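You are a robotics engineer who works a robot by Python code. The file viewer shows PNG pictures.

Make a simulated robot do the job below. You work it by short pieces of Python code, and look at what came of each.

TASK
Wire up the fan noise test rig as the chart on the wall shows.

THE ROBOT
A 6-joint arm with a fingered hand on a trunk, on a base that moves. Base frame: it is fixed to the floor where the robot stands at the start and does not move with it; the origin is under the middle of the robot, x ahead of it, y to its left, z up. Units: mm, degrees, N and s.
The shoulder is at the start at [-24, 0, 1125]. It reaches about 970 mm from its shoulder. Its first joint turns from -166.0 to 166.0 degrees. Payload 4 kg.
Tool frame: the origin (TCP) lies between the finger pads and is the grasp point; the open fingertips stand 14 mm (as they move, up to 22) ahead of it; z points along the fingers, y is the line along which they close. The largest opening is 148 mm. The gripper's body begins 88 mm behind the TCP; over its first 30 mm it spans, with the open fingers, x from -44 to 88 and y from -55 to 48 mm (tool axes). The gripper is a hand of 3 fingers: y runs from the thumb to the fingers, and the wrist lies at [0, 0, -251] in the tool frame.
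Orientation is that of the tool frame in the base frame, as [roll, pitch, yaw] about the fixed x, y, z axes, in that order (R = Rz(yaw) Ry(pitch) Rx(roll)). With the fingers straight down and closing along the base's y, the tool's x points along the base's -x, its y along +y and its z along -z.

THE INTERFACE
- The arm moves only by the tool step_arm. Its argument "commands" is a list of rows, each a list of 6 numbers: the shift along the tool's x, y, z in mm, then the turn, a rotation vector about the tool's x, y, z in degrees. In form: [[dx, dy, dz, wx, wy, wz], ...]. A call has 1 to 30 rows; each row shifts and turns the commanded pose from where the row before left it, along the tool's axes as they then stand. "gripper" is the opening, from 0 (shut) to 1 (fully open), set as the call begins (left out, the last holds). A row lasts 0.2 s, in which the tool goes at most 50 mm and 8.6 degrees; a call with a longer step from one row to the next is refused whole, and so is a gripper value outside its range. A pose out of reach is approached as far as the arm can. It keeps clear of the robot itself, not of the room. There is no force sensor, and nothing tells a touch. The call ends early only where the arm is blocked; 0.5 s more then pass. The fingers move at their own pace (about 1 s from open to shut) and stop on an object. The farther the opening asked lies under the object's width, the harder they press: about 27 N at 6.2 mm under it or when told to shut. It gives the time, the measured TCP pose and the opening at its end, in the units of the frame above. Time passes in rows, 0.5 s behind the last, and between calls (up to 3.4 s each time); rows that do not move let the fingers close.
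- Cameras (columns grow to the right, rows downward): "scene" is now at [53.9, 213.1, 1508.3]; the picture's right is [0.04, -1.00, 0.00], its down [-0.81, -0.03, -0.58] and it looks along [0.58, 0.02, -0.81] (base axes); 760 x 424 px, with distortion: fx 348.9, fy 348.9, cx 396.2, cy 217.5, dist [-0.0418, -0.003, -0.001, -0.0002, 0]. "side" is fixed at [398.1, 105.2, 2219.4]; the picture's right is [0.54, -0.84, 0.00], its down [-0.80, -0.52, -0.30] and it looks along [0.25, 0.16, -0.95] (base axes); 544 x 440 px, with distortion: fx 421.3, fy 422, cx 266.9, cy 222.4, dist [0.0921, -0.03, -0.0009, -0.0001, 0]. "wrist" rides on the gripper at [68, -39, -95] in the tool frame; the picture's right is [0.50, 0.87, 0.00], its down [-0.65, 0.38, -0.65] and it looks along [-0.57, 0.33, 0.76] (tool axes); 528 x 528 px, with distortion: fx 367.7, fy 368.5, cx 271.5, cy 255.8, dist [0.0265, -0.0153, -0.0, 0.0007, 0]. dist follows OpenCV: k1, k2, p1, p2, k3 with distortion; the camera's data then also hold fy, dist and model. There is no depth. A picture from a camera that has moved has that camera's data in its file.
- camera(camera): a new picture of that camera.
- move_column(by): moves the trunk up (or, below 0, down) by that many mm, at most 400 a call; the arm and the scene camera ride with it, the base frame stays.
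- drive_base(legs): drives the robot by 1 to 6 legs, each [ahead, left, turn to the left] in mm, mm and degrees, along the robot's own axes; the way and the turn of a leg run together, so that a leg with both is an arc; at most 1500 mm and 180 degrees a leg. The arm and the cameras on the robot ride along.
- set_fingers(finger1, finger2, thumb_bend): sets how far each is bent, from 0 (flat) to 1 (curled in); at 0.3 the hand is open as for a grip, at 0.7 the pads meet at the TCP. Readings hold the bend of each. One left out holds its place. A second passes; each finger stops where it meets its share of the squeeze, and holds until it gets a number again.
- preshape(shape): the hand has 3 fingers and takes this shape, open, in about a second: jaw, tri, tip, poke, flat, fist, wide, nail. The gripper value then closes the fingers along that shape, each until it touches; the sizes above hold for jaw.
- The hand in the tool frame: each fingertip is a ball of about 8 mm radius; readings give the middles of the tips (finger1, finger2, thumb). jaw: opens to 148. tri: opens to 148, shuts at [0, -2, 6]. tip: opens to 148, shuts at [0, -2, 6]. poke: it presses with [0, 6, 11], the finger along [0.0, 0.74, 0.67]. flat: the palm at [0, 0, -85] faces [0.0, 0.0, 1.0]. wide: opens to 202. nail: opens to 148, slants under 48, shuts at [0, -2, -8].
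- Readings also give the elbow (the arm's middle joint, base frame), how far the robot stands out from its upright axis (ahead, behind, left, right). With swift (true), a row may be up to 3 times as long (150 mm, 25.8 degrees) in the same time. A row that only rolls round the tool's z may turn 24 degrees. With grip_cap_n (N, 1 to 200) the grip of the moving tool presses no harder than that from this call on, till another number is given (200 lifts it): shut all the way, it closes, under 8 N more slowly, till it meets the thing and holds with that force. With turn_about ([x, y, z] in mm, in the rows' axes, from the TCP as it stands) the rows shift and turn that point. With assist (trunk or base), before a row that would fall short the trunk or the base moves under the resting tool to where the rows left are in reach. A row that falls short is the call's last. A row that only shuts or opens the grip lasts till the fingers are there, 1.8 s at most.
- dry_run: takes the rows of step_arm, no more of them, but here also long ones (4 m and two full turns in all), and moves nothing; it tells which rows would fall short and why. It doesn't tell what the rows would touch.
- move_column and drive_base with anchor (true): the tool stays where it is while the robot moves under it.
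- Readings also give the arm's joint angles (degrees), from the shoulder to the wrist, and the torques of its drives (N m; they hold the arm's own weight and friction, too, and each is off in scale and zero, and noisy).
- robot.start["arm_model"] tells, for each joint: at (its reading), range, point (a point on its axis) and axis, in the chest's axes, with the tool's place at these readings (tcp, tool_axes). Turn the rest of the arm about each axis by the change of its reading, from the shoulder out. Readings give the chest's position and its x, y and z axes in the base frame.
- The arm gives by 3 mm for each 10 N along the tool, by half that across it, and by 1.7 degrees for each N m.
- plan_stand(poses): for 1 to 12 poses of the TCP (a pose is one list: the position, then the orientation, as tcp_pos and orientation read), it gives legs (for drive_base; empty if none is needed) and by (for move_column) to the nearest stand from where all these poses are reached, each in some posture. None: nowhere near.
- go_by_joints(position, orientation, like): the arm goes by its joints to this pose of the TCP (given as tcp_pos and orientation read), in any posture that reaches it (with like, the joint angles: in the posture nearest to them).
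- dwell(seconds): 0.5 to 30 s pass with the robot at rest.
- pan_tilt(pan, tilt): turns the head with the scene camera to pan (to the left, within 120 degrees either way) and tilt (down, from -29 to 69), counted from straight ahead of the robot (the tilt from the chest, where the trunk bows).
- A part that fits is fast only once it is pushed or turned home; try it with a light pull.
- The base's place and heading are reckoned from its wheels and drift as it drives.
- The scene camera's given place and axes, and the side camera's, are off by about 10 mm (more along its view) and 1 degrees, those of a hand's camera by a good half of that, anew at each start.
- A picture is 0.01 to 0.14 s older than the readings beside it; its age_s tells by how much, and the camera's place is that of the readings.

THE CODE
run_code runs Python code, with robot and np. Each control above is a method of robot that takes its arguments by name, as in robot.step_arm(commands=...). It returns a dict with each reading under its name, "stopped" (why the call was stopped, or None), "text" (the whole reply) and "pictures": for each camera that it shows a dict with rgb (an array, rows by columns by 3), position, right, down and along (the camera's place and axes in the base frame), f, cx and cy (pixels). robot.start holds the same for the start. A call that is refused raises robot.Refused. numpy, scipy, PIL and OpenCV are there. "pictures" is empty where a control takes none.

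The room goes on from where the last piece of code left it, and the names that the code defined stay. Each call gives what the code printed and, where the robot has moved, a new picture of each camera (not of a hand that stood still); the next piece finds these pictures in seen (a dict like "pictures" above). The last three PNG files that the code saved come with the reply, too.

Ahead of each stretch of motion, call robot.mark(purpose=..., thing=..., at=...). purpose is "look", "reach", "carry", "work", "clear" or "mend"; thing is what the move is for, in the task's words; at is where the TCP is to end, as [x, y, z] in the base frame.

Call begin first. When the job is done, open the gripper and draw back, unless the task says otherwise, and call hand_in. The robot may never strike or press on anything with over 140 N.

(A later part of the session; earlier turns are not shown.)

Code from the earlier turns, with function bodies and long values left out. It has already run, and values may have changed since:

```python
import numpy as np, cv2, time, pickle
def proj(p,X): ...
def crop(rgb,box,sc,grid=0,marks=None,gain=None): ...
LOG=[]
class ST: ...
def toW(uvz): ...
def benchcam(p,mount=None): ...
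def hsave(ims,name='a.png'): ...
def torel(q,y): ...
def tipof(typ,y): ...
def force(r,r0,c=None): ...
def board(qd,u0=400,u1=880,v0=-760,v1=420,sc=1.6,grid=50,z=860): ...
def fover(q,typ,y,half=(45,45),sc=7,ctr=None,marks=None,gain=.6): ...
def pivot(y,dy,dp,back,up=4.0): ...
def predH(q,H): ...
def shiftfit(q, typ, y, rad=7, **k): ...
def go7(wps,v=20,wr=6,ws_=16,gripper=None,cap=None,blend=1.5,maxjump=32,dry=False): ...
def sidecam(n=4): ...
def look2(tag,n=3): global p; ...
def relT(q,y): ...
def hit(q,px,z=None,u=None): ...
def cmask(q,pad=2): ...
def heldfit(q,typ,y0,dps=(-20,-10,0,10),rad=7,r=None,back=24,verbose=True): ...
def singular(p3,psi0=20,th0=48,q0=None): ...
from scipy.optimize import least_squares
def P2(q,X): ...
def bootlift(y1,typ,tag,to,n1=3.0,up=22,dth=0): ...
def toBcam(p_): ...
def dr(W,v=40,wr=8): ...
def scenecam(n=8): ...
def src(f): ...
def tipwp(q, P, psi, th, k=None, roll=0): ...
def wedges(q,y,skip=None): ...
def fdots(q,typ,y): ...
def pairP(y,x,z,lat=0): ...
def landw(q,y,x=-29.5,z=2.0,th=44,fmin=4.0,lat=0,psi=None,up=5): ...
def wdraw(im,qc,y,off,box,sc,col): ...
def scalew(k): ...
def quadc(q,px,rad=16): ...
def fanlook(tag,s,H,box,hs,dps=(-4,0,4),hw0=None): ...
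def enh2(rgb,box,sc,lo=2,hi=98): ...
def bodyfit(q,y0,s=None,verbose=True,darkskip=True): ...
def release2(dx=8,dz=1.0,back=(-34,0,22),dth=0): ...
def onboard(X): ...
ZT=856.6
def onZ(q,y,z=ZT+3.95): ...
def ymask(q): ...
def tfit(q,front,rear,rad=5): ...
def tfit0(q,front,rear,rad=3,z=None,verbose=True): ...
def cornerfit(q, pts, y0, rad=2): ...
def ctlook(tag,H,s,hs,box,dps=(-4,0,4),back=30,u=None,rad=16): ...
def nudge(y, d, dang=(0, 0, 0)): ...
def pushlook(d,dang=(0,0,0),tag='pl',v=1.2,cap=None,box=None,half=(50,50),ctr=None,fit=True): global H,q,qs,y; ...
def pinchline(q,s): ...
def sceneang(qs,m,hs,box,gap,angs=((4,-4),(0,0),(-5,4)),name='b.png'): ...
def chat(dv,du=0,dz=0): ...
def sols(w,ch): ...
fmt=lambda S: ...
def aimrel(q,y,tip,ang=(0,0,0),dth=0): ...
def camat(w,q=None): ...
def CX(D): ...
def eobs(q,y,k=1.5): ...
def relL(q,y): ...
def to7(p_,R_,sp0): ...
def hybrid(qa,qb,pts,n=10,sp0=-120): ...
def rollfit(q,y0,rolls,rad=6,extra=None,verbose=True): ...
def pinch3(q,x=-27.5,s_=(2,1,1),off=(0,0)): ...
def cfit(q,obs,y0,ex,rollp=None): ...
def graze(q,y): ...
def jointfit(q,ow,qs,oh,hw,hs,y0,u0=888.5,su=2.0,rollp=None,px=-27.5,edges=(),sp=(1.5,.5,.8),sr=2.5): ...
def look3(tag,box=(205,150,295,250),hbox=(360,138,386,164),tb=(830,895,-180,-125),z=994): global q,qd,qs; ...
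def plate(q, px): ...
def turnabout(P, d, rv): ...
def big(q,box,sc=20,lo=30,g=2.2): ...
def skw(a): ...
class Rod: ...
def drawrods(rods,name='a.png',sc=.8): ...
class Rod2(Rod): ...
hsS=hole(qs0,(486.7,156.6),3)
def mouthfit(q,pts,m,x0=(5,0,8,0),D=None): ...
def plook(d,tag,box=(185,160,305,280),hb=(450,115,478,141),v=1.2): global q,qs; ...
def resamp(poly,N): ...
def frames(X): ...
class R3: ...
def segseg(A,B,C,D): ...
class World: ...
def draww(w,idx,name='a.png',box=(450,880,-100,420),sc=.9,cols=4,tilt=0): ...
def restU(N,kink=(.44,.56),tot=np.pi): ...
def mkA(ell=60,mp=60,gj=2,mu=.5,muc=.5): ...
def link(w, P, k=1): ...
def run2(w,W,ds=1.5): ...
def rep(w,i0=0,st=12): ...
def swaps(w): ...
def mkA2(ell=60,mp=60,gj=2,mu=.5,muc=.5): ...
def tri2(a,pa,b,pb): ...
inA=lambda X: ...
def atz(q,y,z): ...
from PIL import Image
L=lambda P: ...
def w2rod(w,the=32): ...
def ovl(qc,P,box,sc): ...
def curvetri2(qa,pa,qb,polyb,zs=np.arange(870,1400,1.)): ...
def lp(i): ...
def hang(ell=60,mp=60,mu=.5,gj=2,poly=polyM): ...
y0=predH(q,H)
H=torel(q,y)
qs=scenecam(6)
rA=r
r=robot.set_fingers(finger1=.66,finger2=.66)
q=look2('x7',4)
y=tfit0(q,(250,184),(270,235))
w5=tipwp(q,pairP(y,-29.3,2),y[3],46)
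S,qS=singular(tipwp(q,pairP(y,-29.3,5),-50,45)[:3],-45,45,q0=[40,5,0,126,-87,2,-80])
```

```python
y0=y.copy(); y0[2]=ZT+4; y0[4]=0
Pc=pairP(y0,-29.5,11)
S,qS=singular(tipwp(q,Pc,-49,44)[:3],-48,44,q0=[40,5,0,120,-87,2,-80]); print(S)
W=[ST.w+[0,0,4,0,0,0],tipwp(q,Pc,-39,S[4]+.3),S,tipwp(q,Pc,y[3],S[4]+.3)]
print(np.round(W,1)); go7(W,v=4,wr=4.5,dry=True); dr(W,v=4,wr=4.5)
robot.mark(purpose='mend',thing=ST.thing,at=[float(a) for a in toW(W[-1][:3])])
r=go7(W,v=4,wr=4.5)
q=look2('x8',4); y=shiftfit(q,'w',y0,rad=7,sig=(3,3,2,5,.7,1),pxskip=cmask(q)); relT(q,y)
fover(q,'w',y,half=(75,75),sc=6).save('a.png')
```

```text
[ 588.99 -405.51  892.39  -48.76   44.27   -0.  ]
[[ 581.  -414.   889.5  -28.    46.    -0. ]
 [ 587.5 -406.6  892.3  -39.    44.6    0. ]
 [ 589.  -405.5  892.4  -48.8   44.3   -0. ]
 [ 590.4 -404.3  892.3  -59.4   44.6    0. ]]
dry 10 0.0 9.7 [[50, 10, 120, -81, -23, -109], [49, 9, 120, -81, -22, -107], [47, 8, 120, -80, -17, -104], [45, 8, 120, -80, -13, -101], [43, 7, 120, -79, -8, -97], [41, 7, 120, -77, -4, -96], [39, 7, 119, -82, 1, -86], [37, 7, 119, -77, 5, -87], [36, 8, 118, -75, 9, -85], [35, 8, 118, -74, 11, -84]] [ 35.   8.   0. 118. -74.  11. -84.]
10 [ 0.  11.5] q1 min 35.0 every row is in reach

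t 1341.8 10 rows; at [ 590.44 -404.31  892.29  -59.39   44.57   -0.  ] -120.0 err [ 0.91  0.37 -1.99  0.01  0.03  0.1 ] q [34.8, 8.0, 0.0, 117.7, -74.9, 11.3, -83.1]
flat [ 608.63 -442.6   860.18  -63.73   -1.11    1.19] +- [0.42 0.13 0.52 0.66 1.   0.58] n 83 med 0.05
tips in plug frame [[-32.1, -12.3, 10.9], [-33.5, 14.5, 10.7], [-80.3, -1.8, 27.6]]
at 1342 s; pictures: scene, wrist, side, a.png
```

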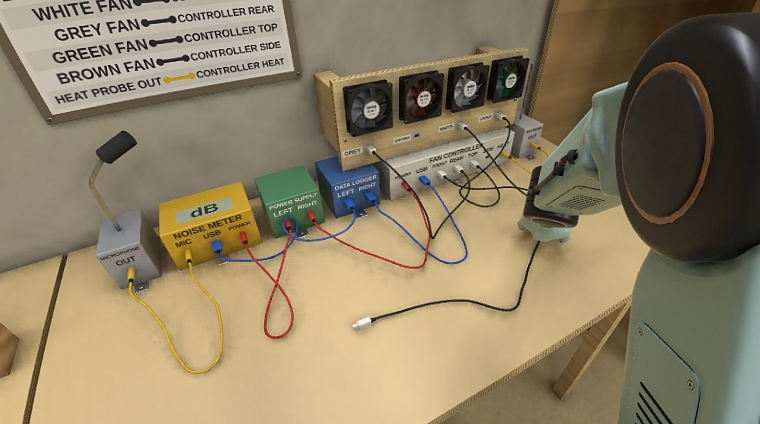

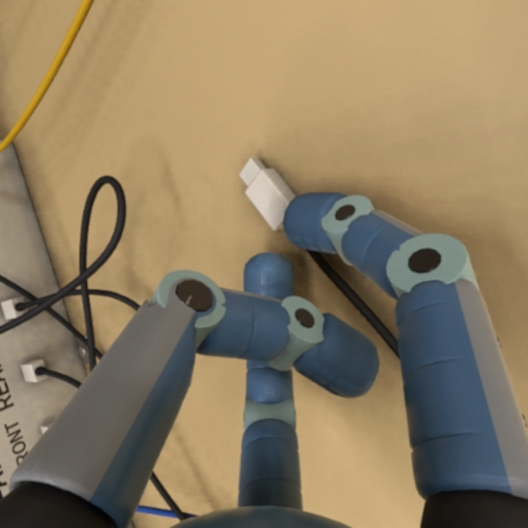

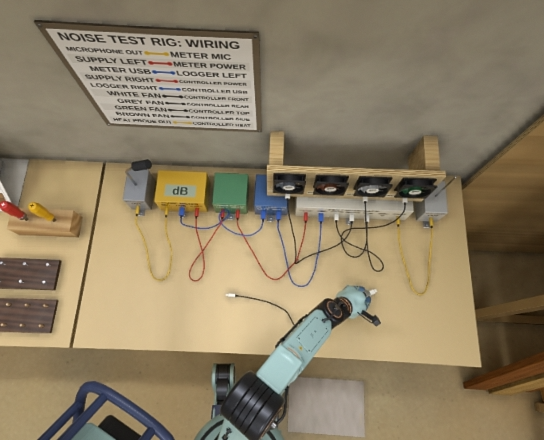

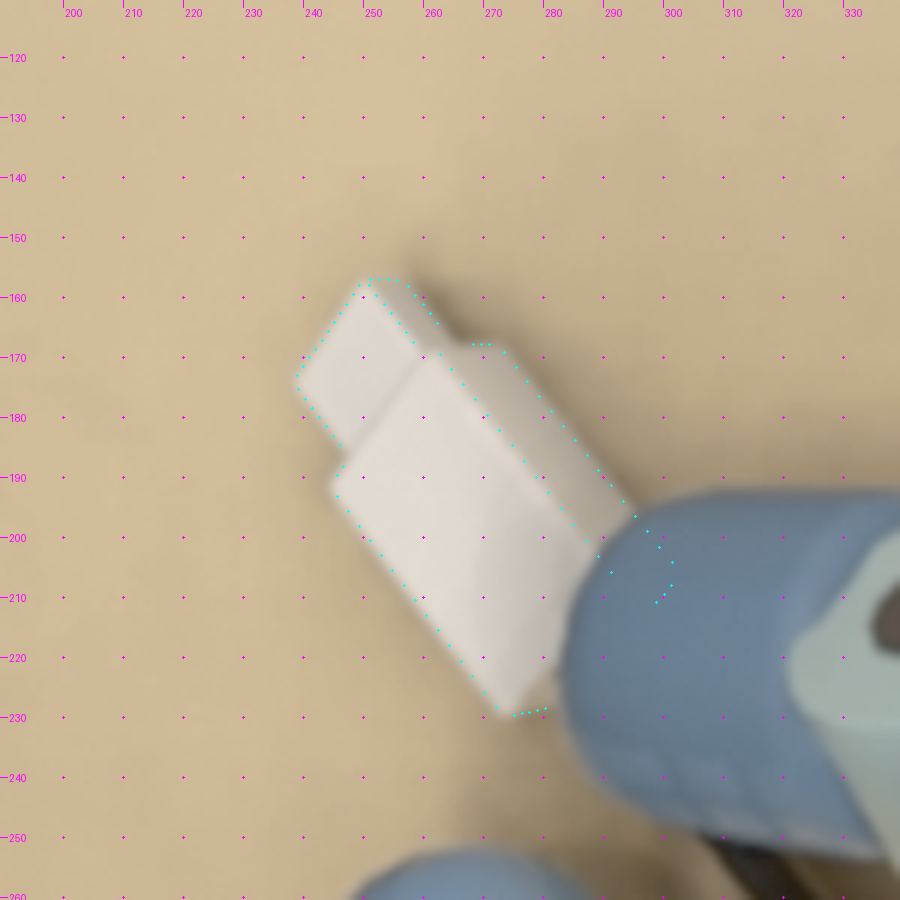

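```python
rA=ST.r
w5=tipwp(q,pairP(y,-29.3,2),y[3],46); print(w5)
r=go7([w5],v=3.5,wr=2.5); F=force(r,rA)[0]; print(F,np.array(r['fingertips'])[:2].ravel())
for k in range(3):
    if F[2]<-4: break
    r=go7([ST.w+[0,0,-1.3,0,0,0]],v=4); F=force(r,rA)[0]; print(F,np.array(r['fingertips'])[:2].ravel())
q=look2('x9',3); y1=shiftfit(q,'w',y,rad=4,sig=(3,3,2,5,.7,1),pxskip=cmask(q)); relT(q,y1)
hsave([fover(q,'w',y1,half=(75,75),sc=5),crop(lp(552),(185,130,335,280),5)],'a.png')
print([ (LOG[i]['w'][2],LOG[i]['r']['fingertips'][:2]) for i in (514,552,564,598)])
```

```text
[ 591.59 -406.88  882.57  -63.73   46.      0.  ]
t 1343.1 4 rows; at [ 591.59 -406.88  882.57  -63.73   46.     -0.  ] -120.0 err [ 1.48 -0.03  0.39  0.05 -0.1   0.2 ] q [32.8, 9.8, 0.0, 117.4, -84.3, 15.9, -69.3]
[-1.96  1.97 -2.58] [ 13.    6.5   6.3 -13.3   7.3   4.6]
t 1344.1 2 rows; at [ 591.59 -406.88  881.27  -63.73   46.     -0.  ] -120.0 err [ 1.19 -0.88  0.86 -0.15  0.2   0.3 ] q [32.7, 9.9, 0.0, 117.5, -85.3, 15.9, -68.2]
[-3.27  3.88 -3.71] [ 13.2   6.1   4.8 -13.6   6.1   3.7]
t 1345.0 2 rows; at [ 591.59 -406.88  879.97  -63.73   46.     -0.  ] -120.0 err [ 0.21  1.57  1.46 -0.15  0.2   0.3 ] q [32.8, 9.8, 0.0, 117.7, -85.6, 15.8, -68.0]
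[-2.17  1.61 -5.93] [ 12.3   4.6   4.8 -13.6   5.    4.3]
flat [ 609.16 -442.88  859.45  -62.95   -2.49    1.53] +- [0.45 0.16 0.5  0.63 0.88 0.52] n 82 med 0.08
tips in plug frame [[-28.9, -11.2, 3.9], [-29.1, 14.7, 3.4], [-79.3, 1.7, 18.7]]
[(np.float64(881.6538086241881), [[12.8, 6.1, 4.9], [-12.3, 6.3, 5.3]]), (np.float64(881.5089705339834), [[14.8, 8.4, 4.9], [-15.2, 8.3, 5.4]]), (np.float64(883.510337790448), [[14.0, 6.2, 6.4], [-13.0, 6.1, 5.5]]), (np.float64(882.9878705500158), [[12.8, 7.0, 6.1], [-12.9, 7.1, 6.0]])]
at 1345 s; pictures: scene, wrist, side, a.png
```

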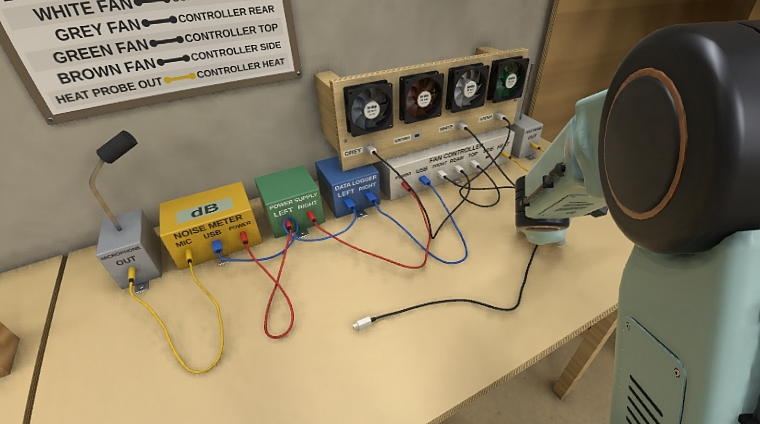

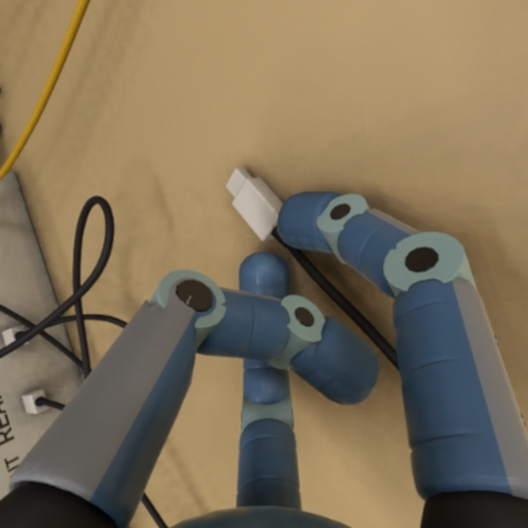

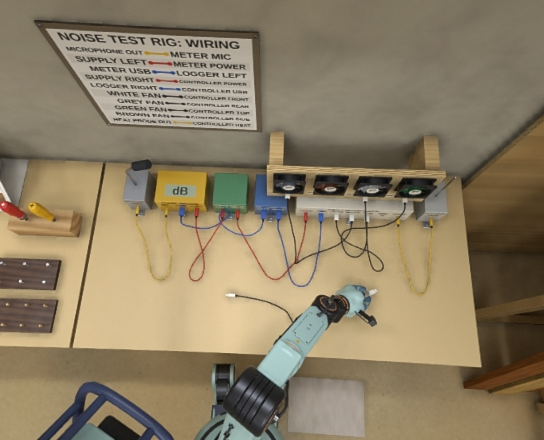

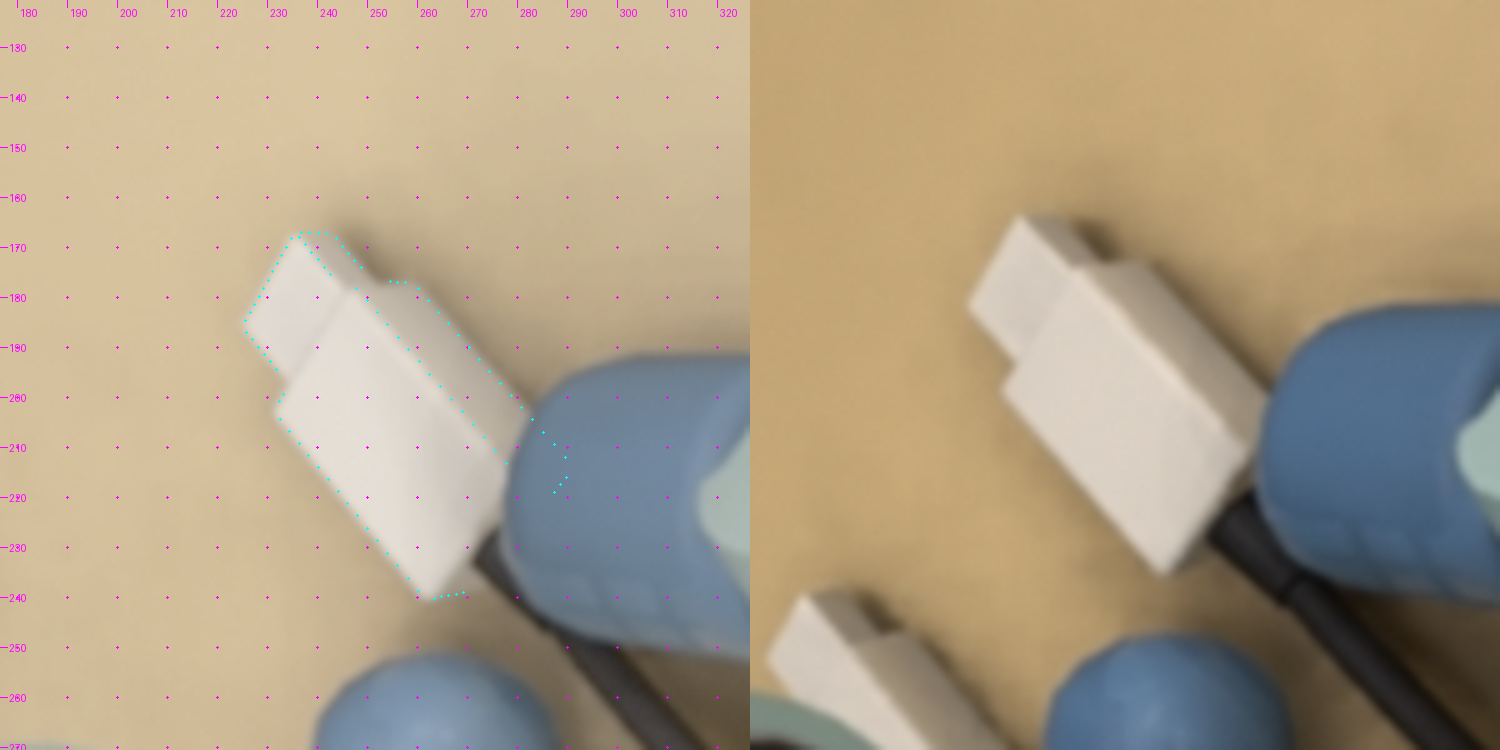

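```python
H=torel(q,y1)
r=bootlift(y1,'w','x10',(772,-470,926))
q=look2('x10',5); y=heldfit(q,'w',predH(q,H),dps=(-10,0,10),rad=7,back=29); H=torel(q,y)
T=np.array(ST.r['fingertips']); print('gap',np.linalg.norm(T[0]-T[1]))
fover(q,'w',y,half=(65,65),sc=6).save('a.png')
```

```text
[[7.5, 3.8, 3.2], [-9.1, 2.8, 4.4], [0.1, 27.2, -41.9]]
t 1347.8 5 rows; at [ 591.59 -406.88  882.97  -63.73   46.     -0.  ] -120.0 err [ 1.    0.72 -2.41  0.05 -0.1   0.2 ] q [32.8, 9.9, 0.0, 117.6, -85.0, 15.9, -68.6]
[[8.8, 3.2, 3.9], [-6.8, 3.2, 3.4], [0.6, 27.1, -42.6]]
t 1349.1 5 rows; at [ 591.59 -406.88  887.97  -63.73   46.     -0.  ] -120.0 err [ 0.64  0.7  -0.41  0.05 -0.1   0.2 ] q [32.9, 9.3, 0.0, 117.2, -81.6, 15.9, -72.2]
[[7.7, 3.2, 4.3], [-6.8, 3.2, 3.4], [0.1, 27.0, -41.9]]
t 1350.6 5 rows; at [ 591.59 -406.88  901.97  -63.73   46.     -0.  ] -120.0 err [-0.4   0.51 -0.51  0.05 -0.1   0.2 ] q [33.1, 7.8, 0.0, 116.5, -74.4, 16.2, -79.9]
[[7.7, 3.2, 4.3], [-6.8, 3.2, 3.4], [0.1, 27.0, -41.9]]
flat [ 610.89 -441.09  881.44  -60.84   -3.22    1.37] +- [0.62 0.27 0.63 0.85 1.24 0.61] n 74 med 0.11
score 33.3 [[-28.1, -7.1, 1.8], [-28.1, 7.4, 2.2], [-78.2, 3.2, 13.9]] th_eff 49.2
gap 14.527904184706065
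at 1351 s; pictures: scene, wrist, side, a.png
```

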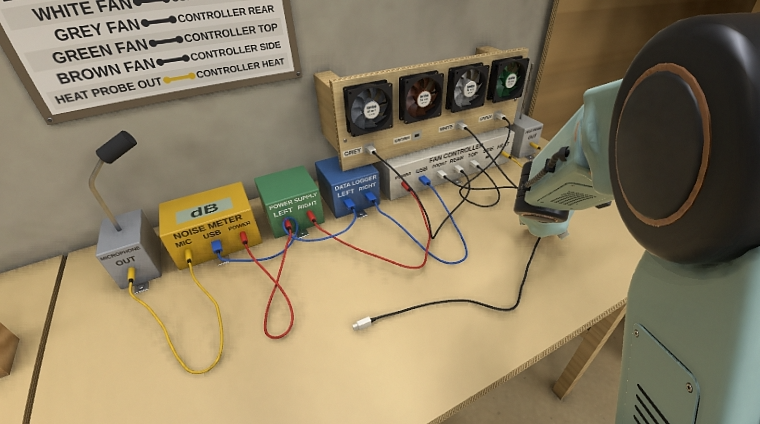

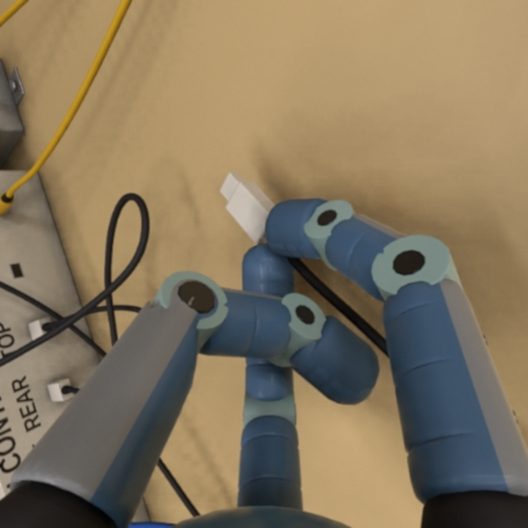

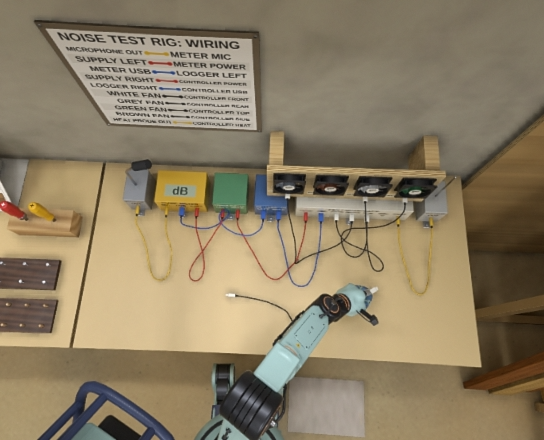

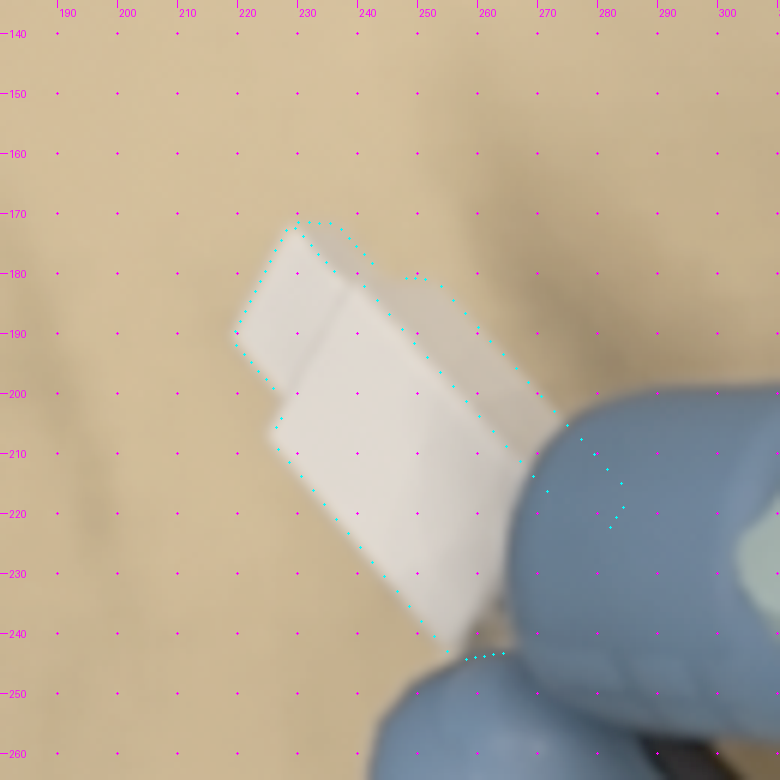

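```python
qd=sidecam(6); qsx=LOGS=None
print([k for k in LOG[604]['pics']])
a=crop(q['rgb'],(0,150,200,420),3.6,grid=20); b=crop(qd['rgb'],(325,190,415,280),10.8,grid=10)
hsave([a,b],'a.png')
```

```text
['wrist']
at 1351 s; pictures: a.png
```

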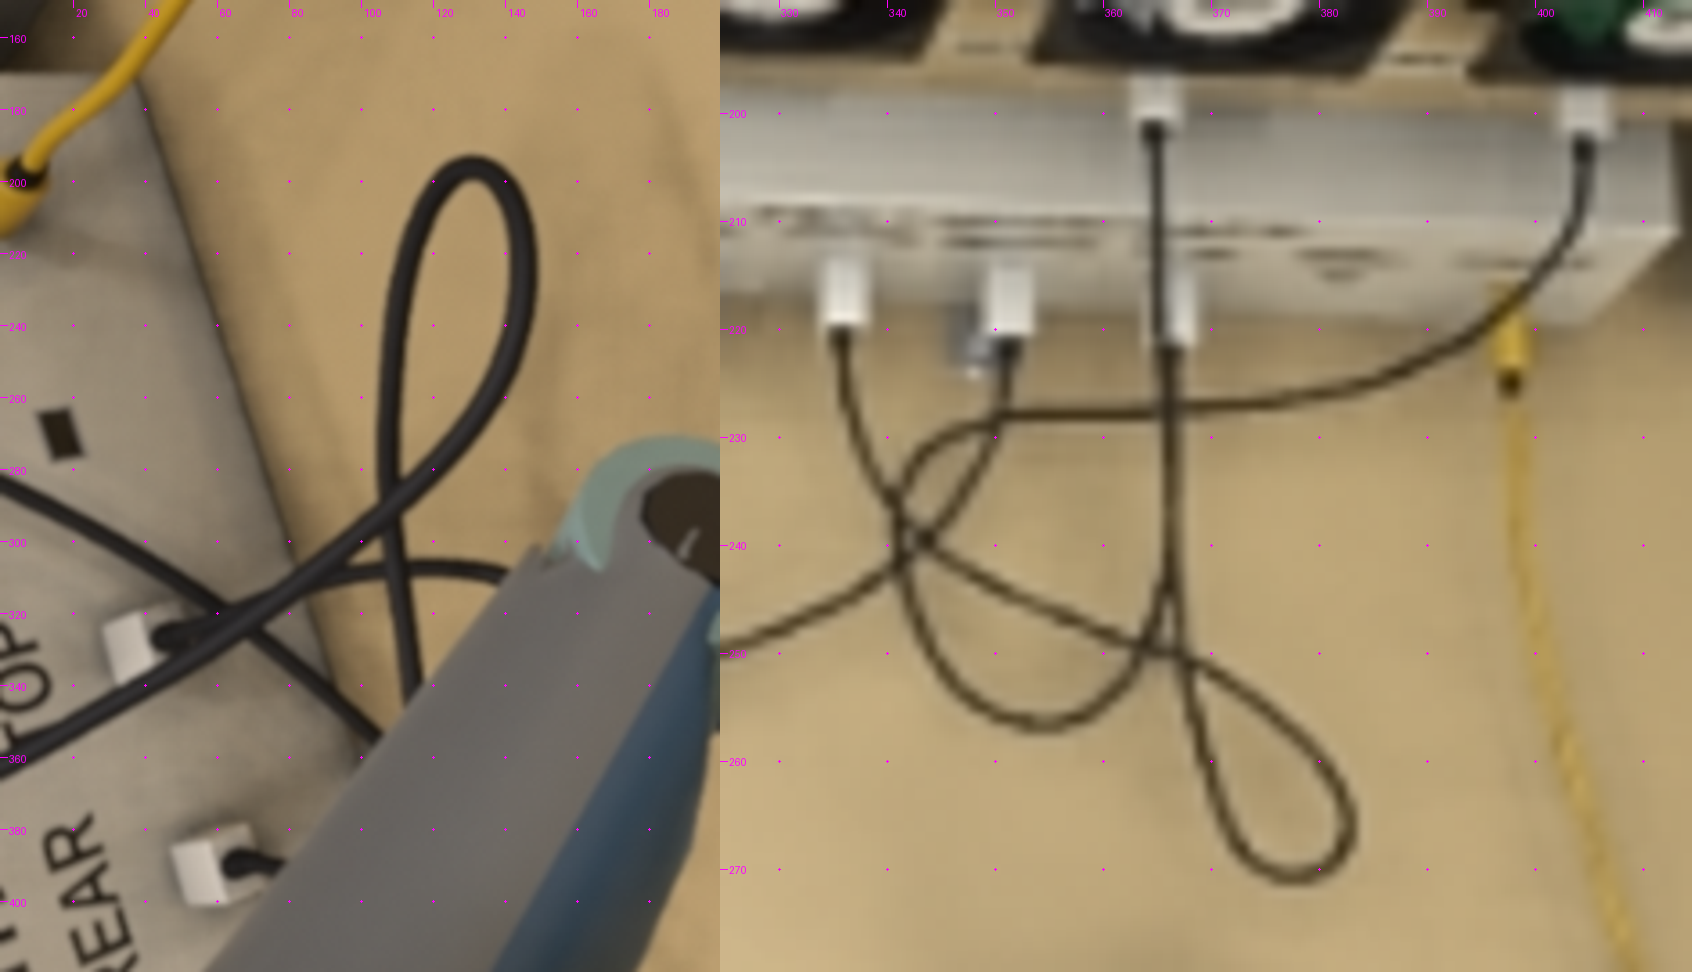

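```python
def ct(qa,pa,qb,polyb,zs=np.arange(857,1000,.5)): return np.round(curvetri2(qa,pa,qb,polyb,zs),1)
loopw=[(113,330),(108,290),(107,260),(110,225),(118,203),(130,195),(141,203),(145,225),(140,252),(127,272),(108,290),(80,310),(40,336),(0,360)]
print(ct(qd,[(360,247.5),(367,250),(375,255),(381,261),(383,266),(381,270),(377,271),(372,268),(369,259),(367,249),(366,240),(365.5,232)],q,loopw))
greenw=[(0,284),(30,299),(60,318),(85,338),(105,357)]
print(ct(qd,[(385,225),(380,226),(375,227),(366,227.5),(358,228),(352,228)],q,greenw))
h=quadc(q,(16,270),12); print(h,hit(q,h[0],u=853.3))
```

```text
[[ 741.9 -395.6  886.5   12.7]
 [ 733.3 -416.9  890.5    0.3]
 [ 724.2 -448.6  863.     0.2]
 [ 698.3 -459.4  891.5    0.2]
 [ 681.8 -464.2  894.     0.2]
 [ 669.8 -458.6  888.5    0.1]
 [ 664.8 -444.2  895.     0.3]
 [ 669.1 -423.4  918.     0.1]
 [ 700.5 -418.5  905.     0.4]
 [ 737.1 -417.5  888.5    0.3]
 [ 771.6 -419.2  872.5    0.2]
 [ 803.6 -422.2  857.5    0.3]]
[[ 809.9 -470.2  921.5   18.8]
 [ 806.6 -454.7  919.5    0.1]
 [ 806.5 -441.7  907.5    0.1]
 [ 809.8 -417.2  888.5    0.3]
 [ 811.3 -393.8  875.5    0.3]
 [ 813.3 -375.7  867.    10.5]]
(array([ 16.34, 270.17]), np.int64(116)) [ 853.3  -472.74  897.09]
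at 1351 s; pictures: none, as the robot has not moved
```

```python
S,qS=singular([603,-428,925],-48,44,q0=[40,5,0,116,-87,2,-80]); print(S)
d_=np.array([7,-11,11,8,0,0])
W=[tuple(S-d_),tuple(S),tuple(S+d_),(650,-472,958,-18,44,0),(715,-477,958,-4,47,0),(738,-475,940,-3,48,0),(742,-474,923,-3,48,0)]
vv=[10,10,10,16,18,12,8]
go7(W,v=vv,wr=5,dry=True); dr(W,v=14,wr=5)
robot.mark(purpose='carry',thing=ST.thing,at=[float(a) for a in toW(np.array([815,-474,918.]))])
r=go7(W,v=vv,wr=5)
q=look2('s1',5); y=heldfit(q,'w',predH(q,H),dps=(-8,0,8),rad=7,back=29); H=torel(q,y)
qd=sidecam(3); board(qd,480,900,-640,120,2,50,858).save('b.png')
fover(q,'w',y,half=(120,120),sc=4).save('a.png')
```

```text
[ 603.   -428.    925.    -49.04   48.25   -0.  ]
dry 19 0.0 8.9 [[34, 7, 117, -77, 14, -79], [39, 7, 117, -91, 5, -74], [44, 8, 114, -96, -6, -78], [48, 10, 108, -108, -18, -74], [51, 15, 99, -116, -30, -74], [52, 20, 90, -119, -39, -77], [51, 25, 81, -118, -45, -80], [50, 29, 76, -117, -47, -82], [49, 32, 75, -116, -46, -84], [48, 32, 75, -115, -45, -85]] [  48.   32.    0.   75. -115.  -45.  -85.]
19 [0.  8.9] q1 min 34.0 every row is in reach

t 1354.7 19 rows; at [ 742. -474.  923.   -3.   48.    0.] -120.0 err [-0.8  -1.9  -1.55 -0.08  0.   -0.1 ] q [48.5, 32.4, 0.0, 75.3, -114.1, -44.6, -85.5]
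flat [ 783.12 -477.18  905.     -1.76    0.48    0.51] +- [0.55 0.4  0.6  0.85 1.25 0.6 ] n 73 med 0.08
score 39.1 [[-27.5, -7.3, 1.5], [-27.9, 7.2, 1.9], [-77.5, 1.6, 15.0]] th_eff 47.5
at 1355 s; pictures: scene, wrist, side, b.png, a.png
```

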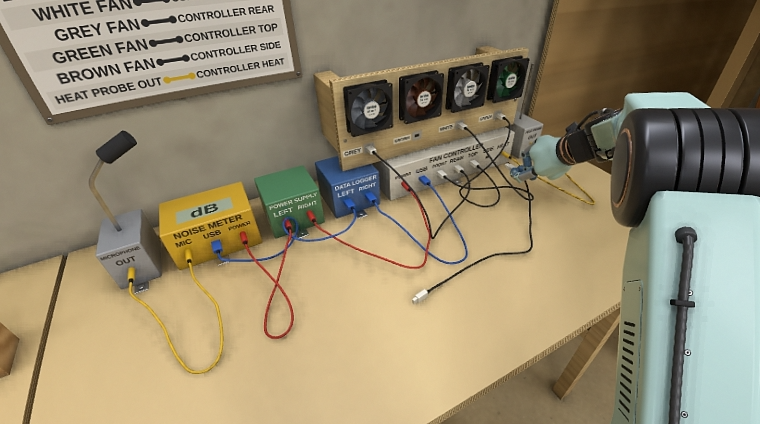

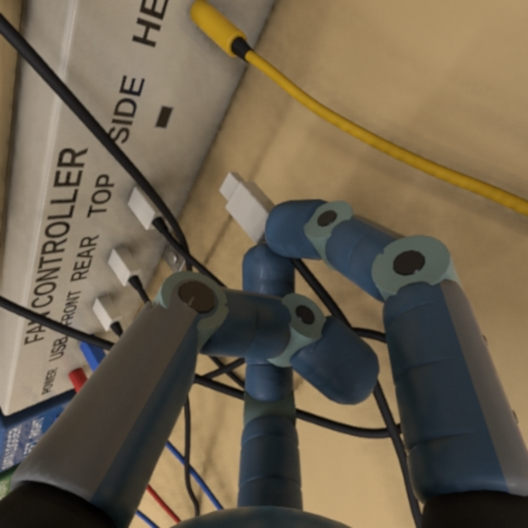

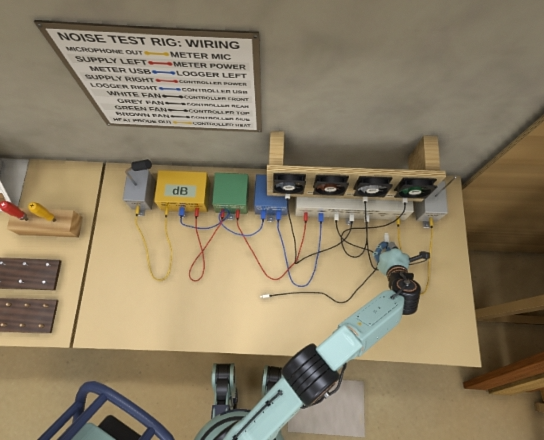

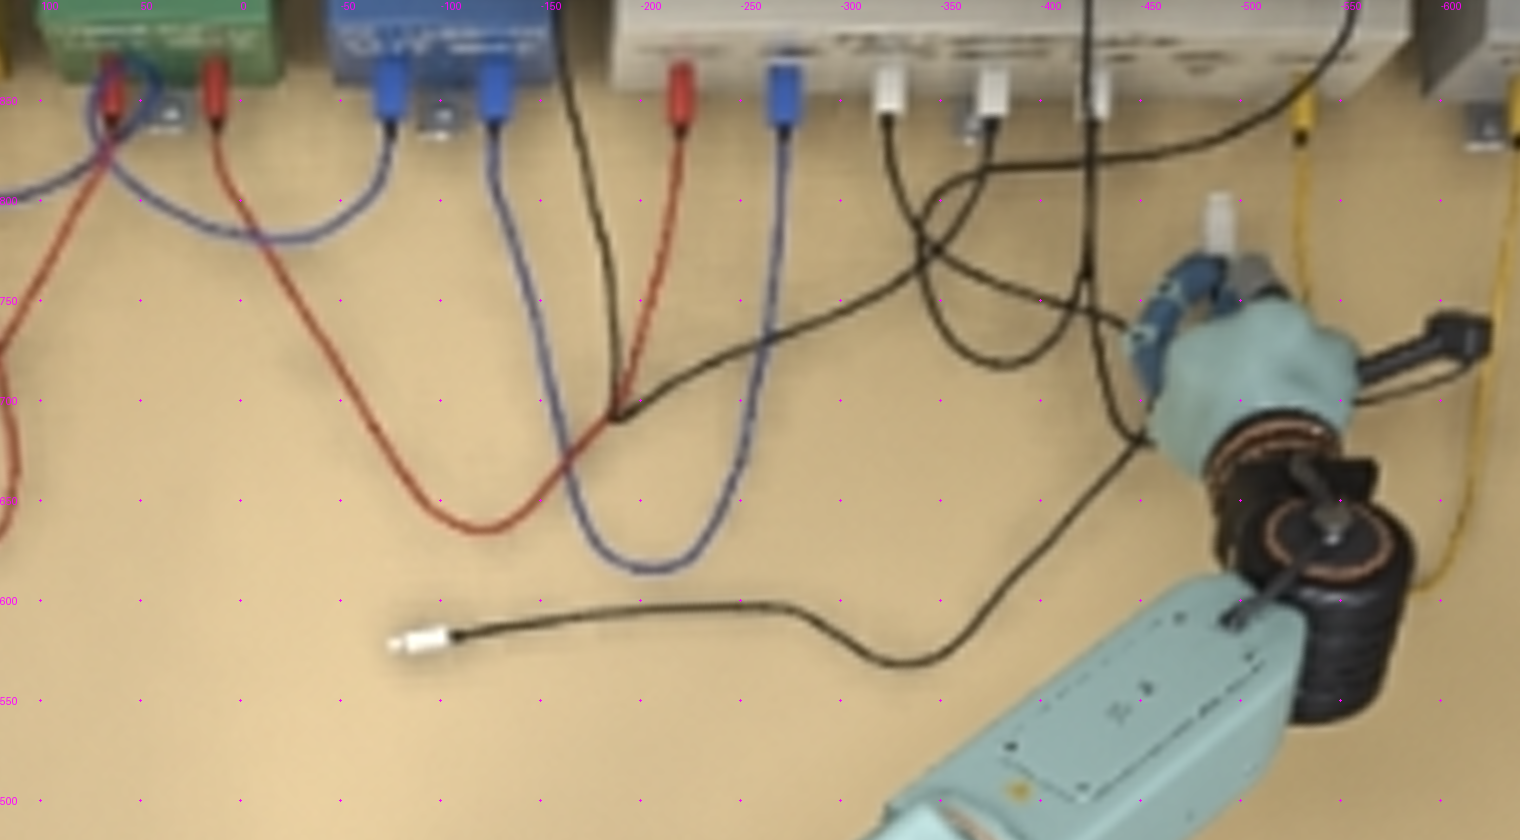

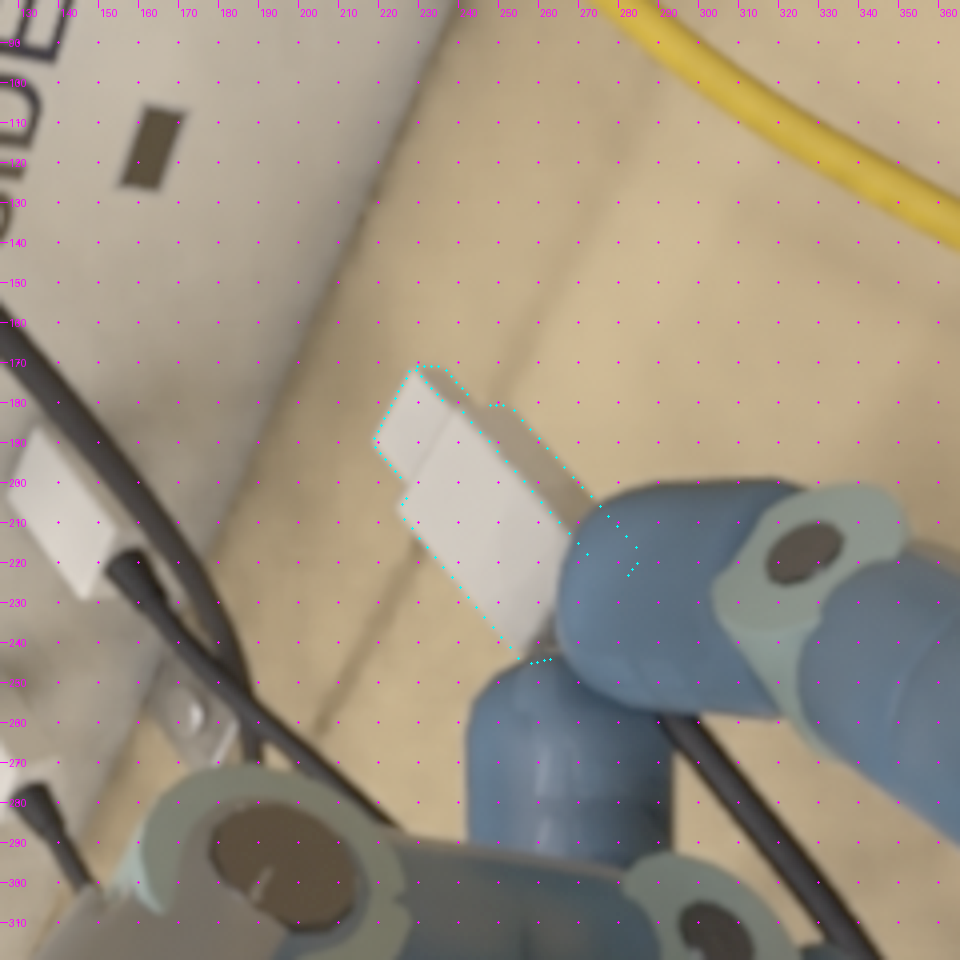

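```python
h,n_=quadc(q,(163.5,116.5),16); s=hit(q,h,u=853.3); print(h,n_,s)
w=aimrel(q,y,s+[-9,0,.3],(0,1,0)); print(w)
wm=w.copy(); wm[0]=ST.w[0]+12; wm[2]+=1
r=go7([wm,w],v=[5,8],wr=2)
q=look2('s2',6); y=heldfit(q,'w',predH(q,H),dps=(-4,0,4),rad=5,back=29); H=torel(q,y)
pxs=P2(q,s); print(pxs)
qs=scenecam(8); qsb=toBcam(qs)
hsave([fover(q,'w',y,half=(75,75),sc=5.6,ctr=(230,185)),crop(qs['rgb'],(470,140,512,175),24,grid=5)],'a.png')
```

```text
[163.53 116.76] 215 [ 853.3  -469.41  897.05]
[ 794.64 -467.37  914.82   -1.25   48.53   -0.49]
t 1357.1 10 rows; at [ 794.64 -467.37  914.82   -1.25   48.53   -0.49] -120.0 err [ 1.18 -0.16 -1.31 -0.03 -0.13  0.19] q [44.4, 38.3, 0.0, 64.5, -118.6, -44.2, -78.6]
flat [ 837.12 -468.5   897.22    0.26    0.02    0.44] +- [0.62 0.48 0.69 0.89 1.31 0.64] n 74 med 0.08
score 38.6 [[-27.4, -6.9, 1.2], [-27.7, 7.6, 1.6], [-77.5, 2.2, 13.9]] th_eff 48.5
[218.45 166.91]
at 1357 s; pictures: scene, wrist, side, a.png
```

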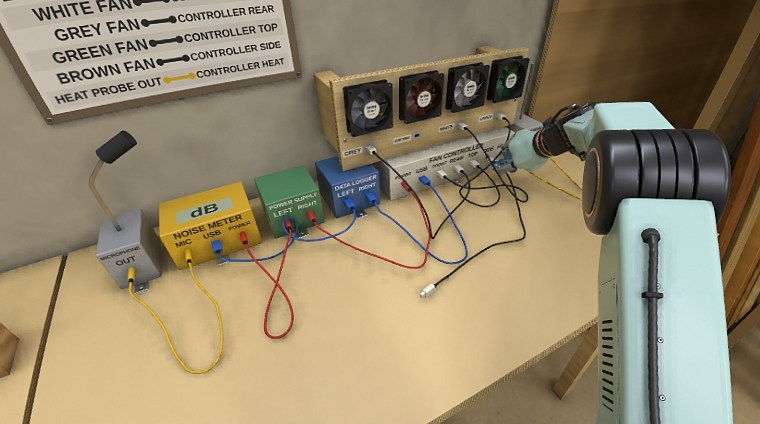

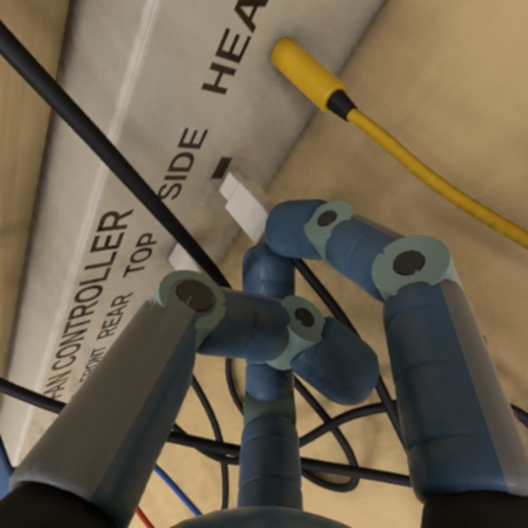

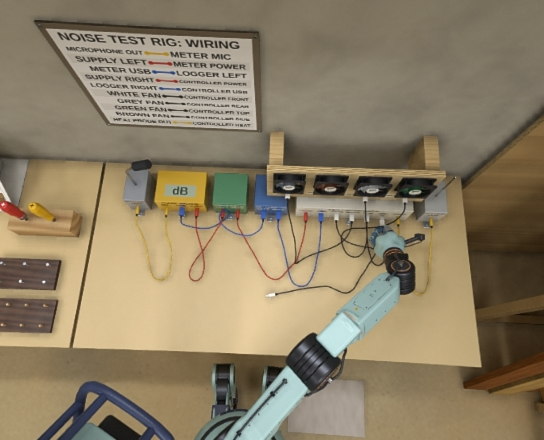

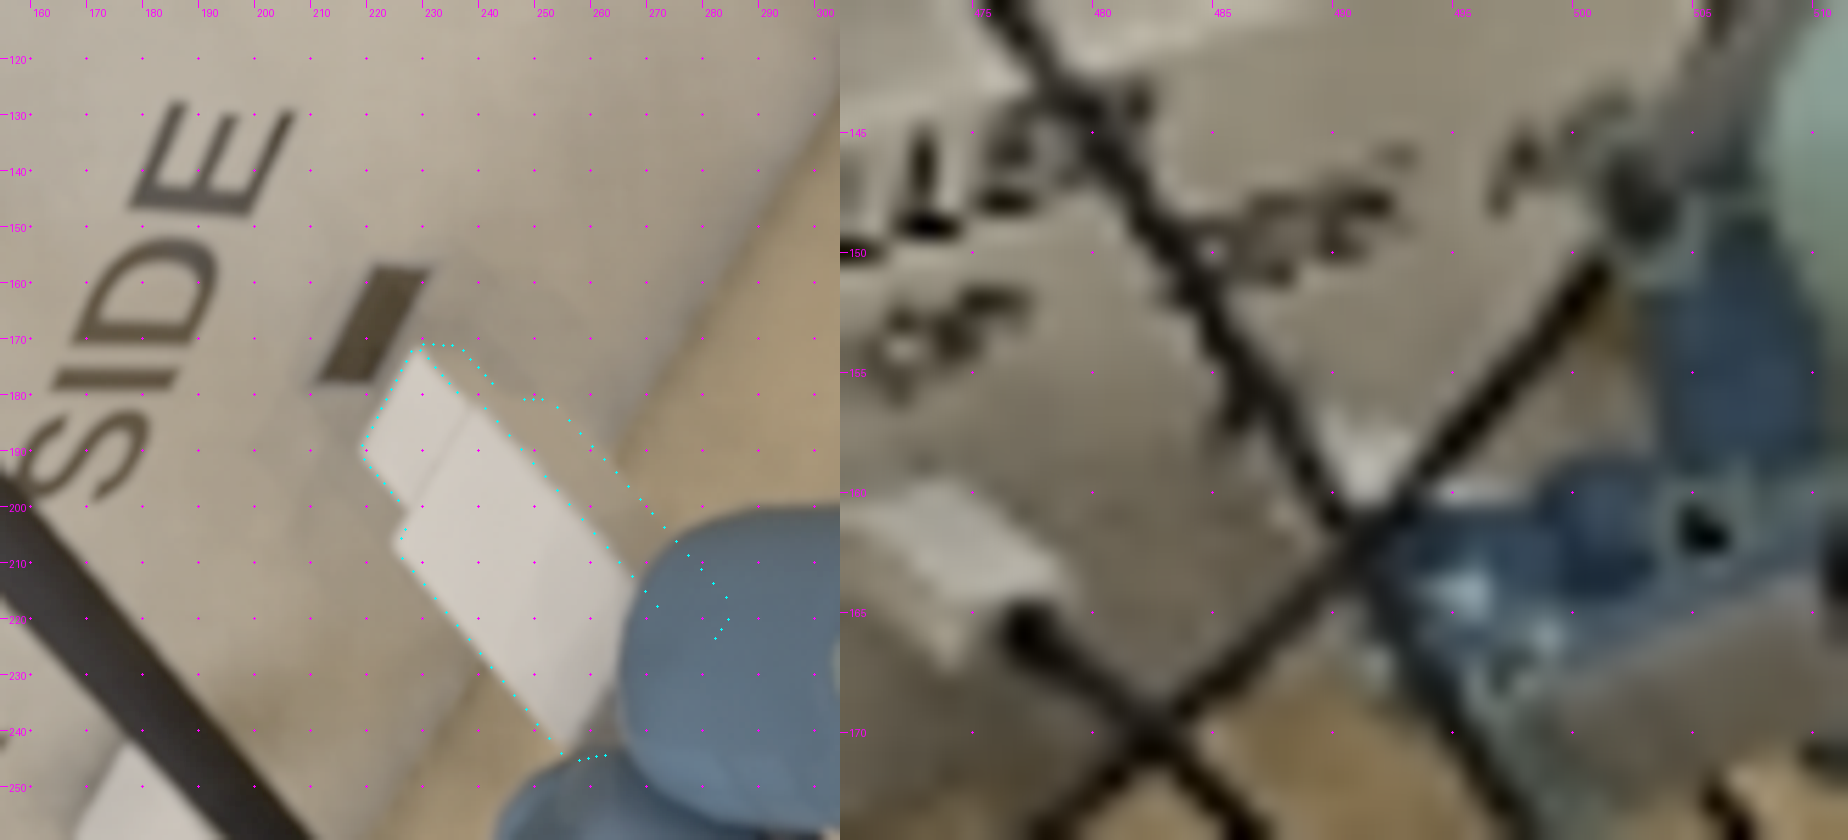

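```python
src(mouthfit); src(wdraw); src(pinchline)
def qof(i):
    l=LOG[i]; o=benchcam(l['pics']['wrist']); return o
i1=[i for i,l in enumerate(LOG) if l['tag']=='s1'][-1]; q1=qof(i1)
h1,_=quadc(q1,(163.5,116.5),16); h2,n2=quadc(q,(221,167.5),14); print(h1,h2,n2)
f=lambda X:np.r_[proj(q1,X[None])[0]-h1,proj(q,X[None])[0]-h2]; o=least_squares(f,s); print('tri',o.x,o.fun)
s=hit(q,h2,u=853.3); print('plane',s,'tip',tipof('w',y),'ray',(s-q['position'])/np.linalg.norm(s-q['position']),np.linalg.norm(s-q['position']))
bx=(476,146,506,172); sc=30
im=crop(qs['rgb'],bx,sc,gain=1.0); im2=wdraw(crop(qs['rgb'],bx,sc,gain=1.0),qsb,y,np.array(hsS)-P2(qsb,s),bx,sc,(255,0,0))
hsave([im,im2],'a.png')
```

```text
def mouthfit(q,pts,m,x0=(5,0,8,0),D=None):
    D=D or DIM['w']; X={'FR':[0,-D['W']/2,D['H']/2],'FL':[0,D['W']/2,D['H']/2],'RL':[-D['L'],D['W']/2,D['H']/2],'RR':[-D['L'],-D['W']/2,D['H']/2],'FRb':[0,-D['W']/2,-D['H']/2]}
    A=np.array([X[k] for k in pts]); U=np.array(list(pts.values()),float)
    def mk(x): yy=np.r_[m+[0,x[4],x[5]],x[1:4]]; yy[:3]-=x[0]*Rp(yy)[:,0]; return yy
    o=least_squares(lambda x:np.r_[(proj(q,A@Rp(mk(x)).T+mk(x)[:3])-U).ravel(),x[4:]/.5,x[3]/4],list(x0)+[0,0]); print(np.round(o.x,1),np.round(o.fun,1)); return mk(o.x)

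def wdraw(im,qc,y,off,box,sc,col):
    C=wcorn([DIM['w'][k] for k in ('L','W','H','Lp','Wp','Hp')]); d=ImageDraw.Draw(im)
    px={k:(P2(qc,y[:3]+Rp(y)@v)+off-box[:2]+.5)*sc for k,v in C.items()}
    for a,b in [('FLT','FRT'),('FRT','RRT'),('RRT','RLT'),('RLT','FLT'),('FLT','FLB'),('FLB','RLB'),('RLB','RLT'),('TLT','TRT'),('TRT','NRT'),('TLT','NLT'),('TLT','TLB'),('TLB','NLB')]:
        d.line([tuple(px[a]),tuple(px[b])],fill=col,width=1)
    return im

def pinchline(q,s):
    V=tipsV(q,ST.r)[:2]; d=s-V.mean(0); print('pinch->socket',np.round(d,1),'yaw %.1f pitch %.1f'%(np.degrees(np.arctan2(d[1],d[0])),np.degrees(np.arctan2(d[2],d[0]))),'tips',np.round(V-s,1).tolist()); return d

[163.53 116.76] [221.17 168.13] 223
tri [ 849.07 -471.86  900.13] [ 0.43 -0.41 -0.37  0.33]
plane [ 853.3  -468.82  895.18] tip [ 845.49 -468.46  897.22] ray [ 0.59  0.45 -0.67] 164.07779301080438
at 1357 s; pictures: a.png
```

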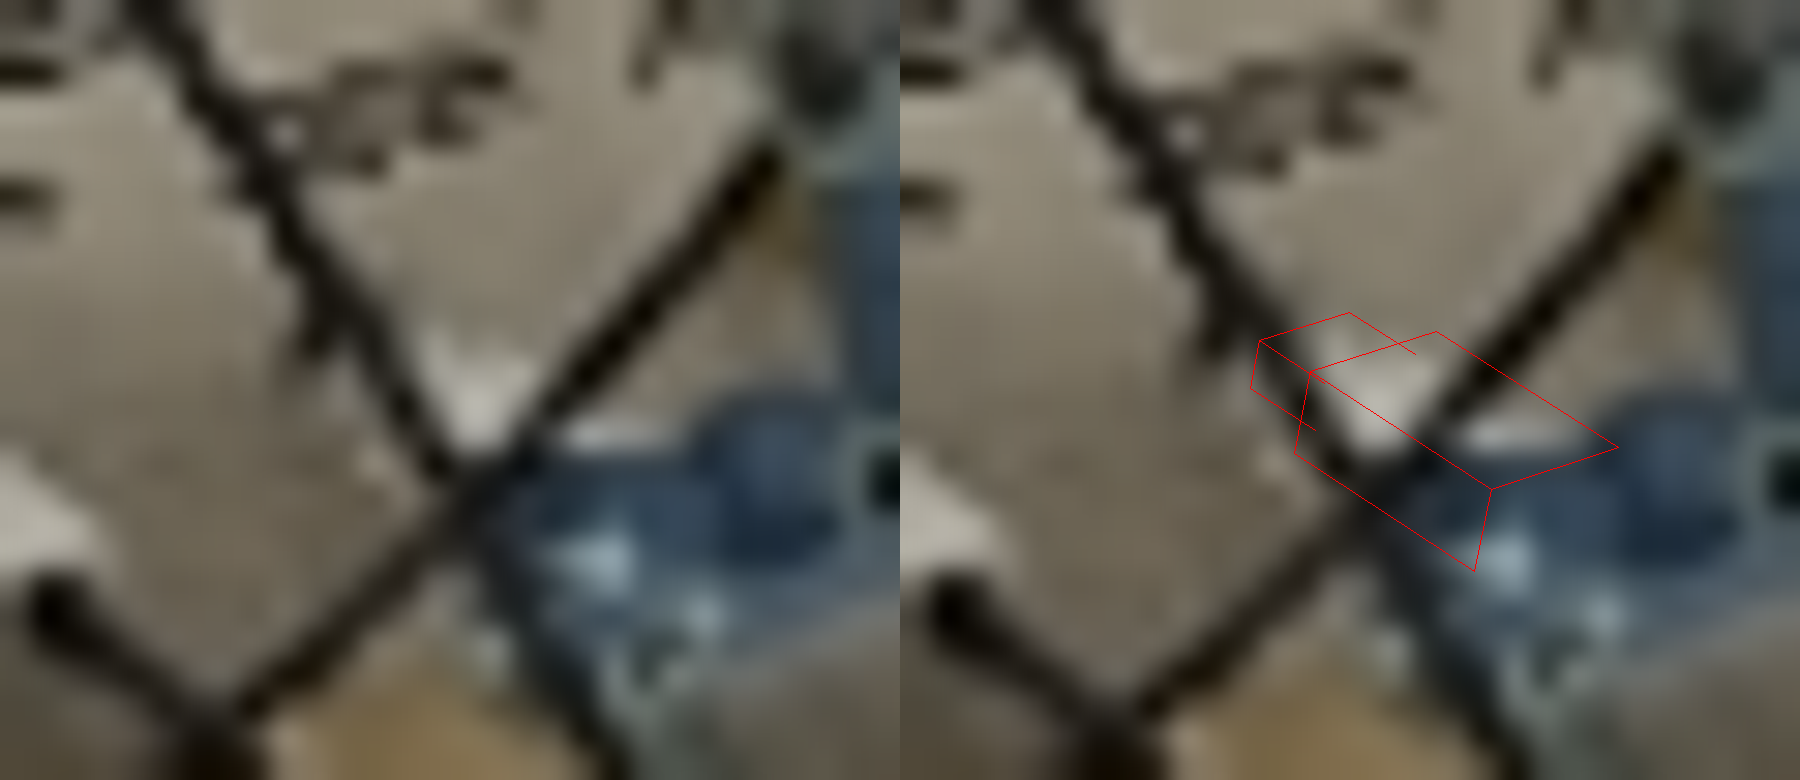

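```python
def rect(qc,u=853.3,v0=-560,v1=-330,z0=850,z1=960,sc=6):
    vv,zz=np.meshgrid(np.arange(v1,v0,-1/sc),np.arange(z1,z0,-1/sc))
    uv=proj(qc,np.c_[np.full(vv.size,u),vv.ravel(),zz.ravel()]).reshape(*vv.shape,2).astype(np.float32)
    return cv2.remap(qc['rgb'],uv[...,0],uv[...,1],cv2.INTER_CUBIC)
print([(i,LOG[i]['tag'],np.round(LOG[i]['w'][:3],1).tolist()) for i in range(500,511)])
R_=[rect(qof(i),sc=3.8) for i in (503,509,524,i1)]+[rect(q,sc=3.8),rect(qof(510),sc=3.8)]
Image.fromarray(np.vstack([np.hstack(R_[k:k+2]) for k in (0,2,4)])).save('a.png')
```

```text
[(500, 'e_s', [774.9, -417.6, 916.8]), (501, 'e_t', [791.4, -417.6, 908.5]), (502, 'e_u', [800.7, -417.8, 909.1]), (503, 'e_v', [804.7, -418.9, 910.1]), (504, 'pl', [807.7, -418.7, 909.7]), (505, 'pl', [811.7, -417.8, 908.1]), (506, 'pl', [812.3, -420.6, 910.5]), (507, 'pl', [815.8, -420.3, 910.7]), (508, 'pl', [820.3, -420.9, 911.4]), (509, 'pl', [822.5, -420.9, 911.4]), (510, 'e_w', [774.5, -420.9, 940.6])]
at 1357 s; pictures: a.png
```

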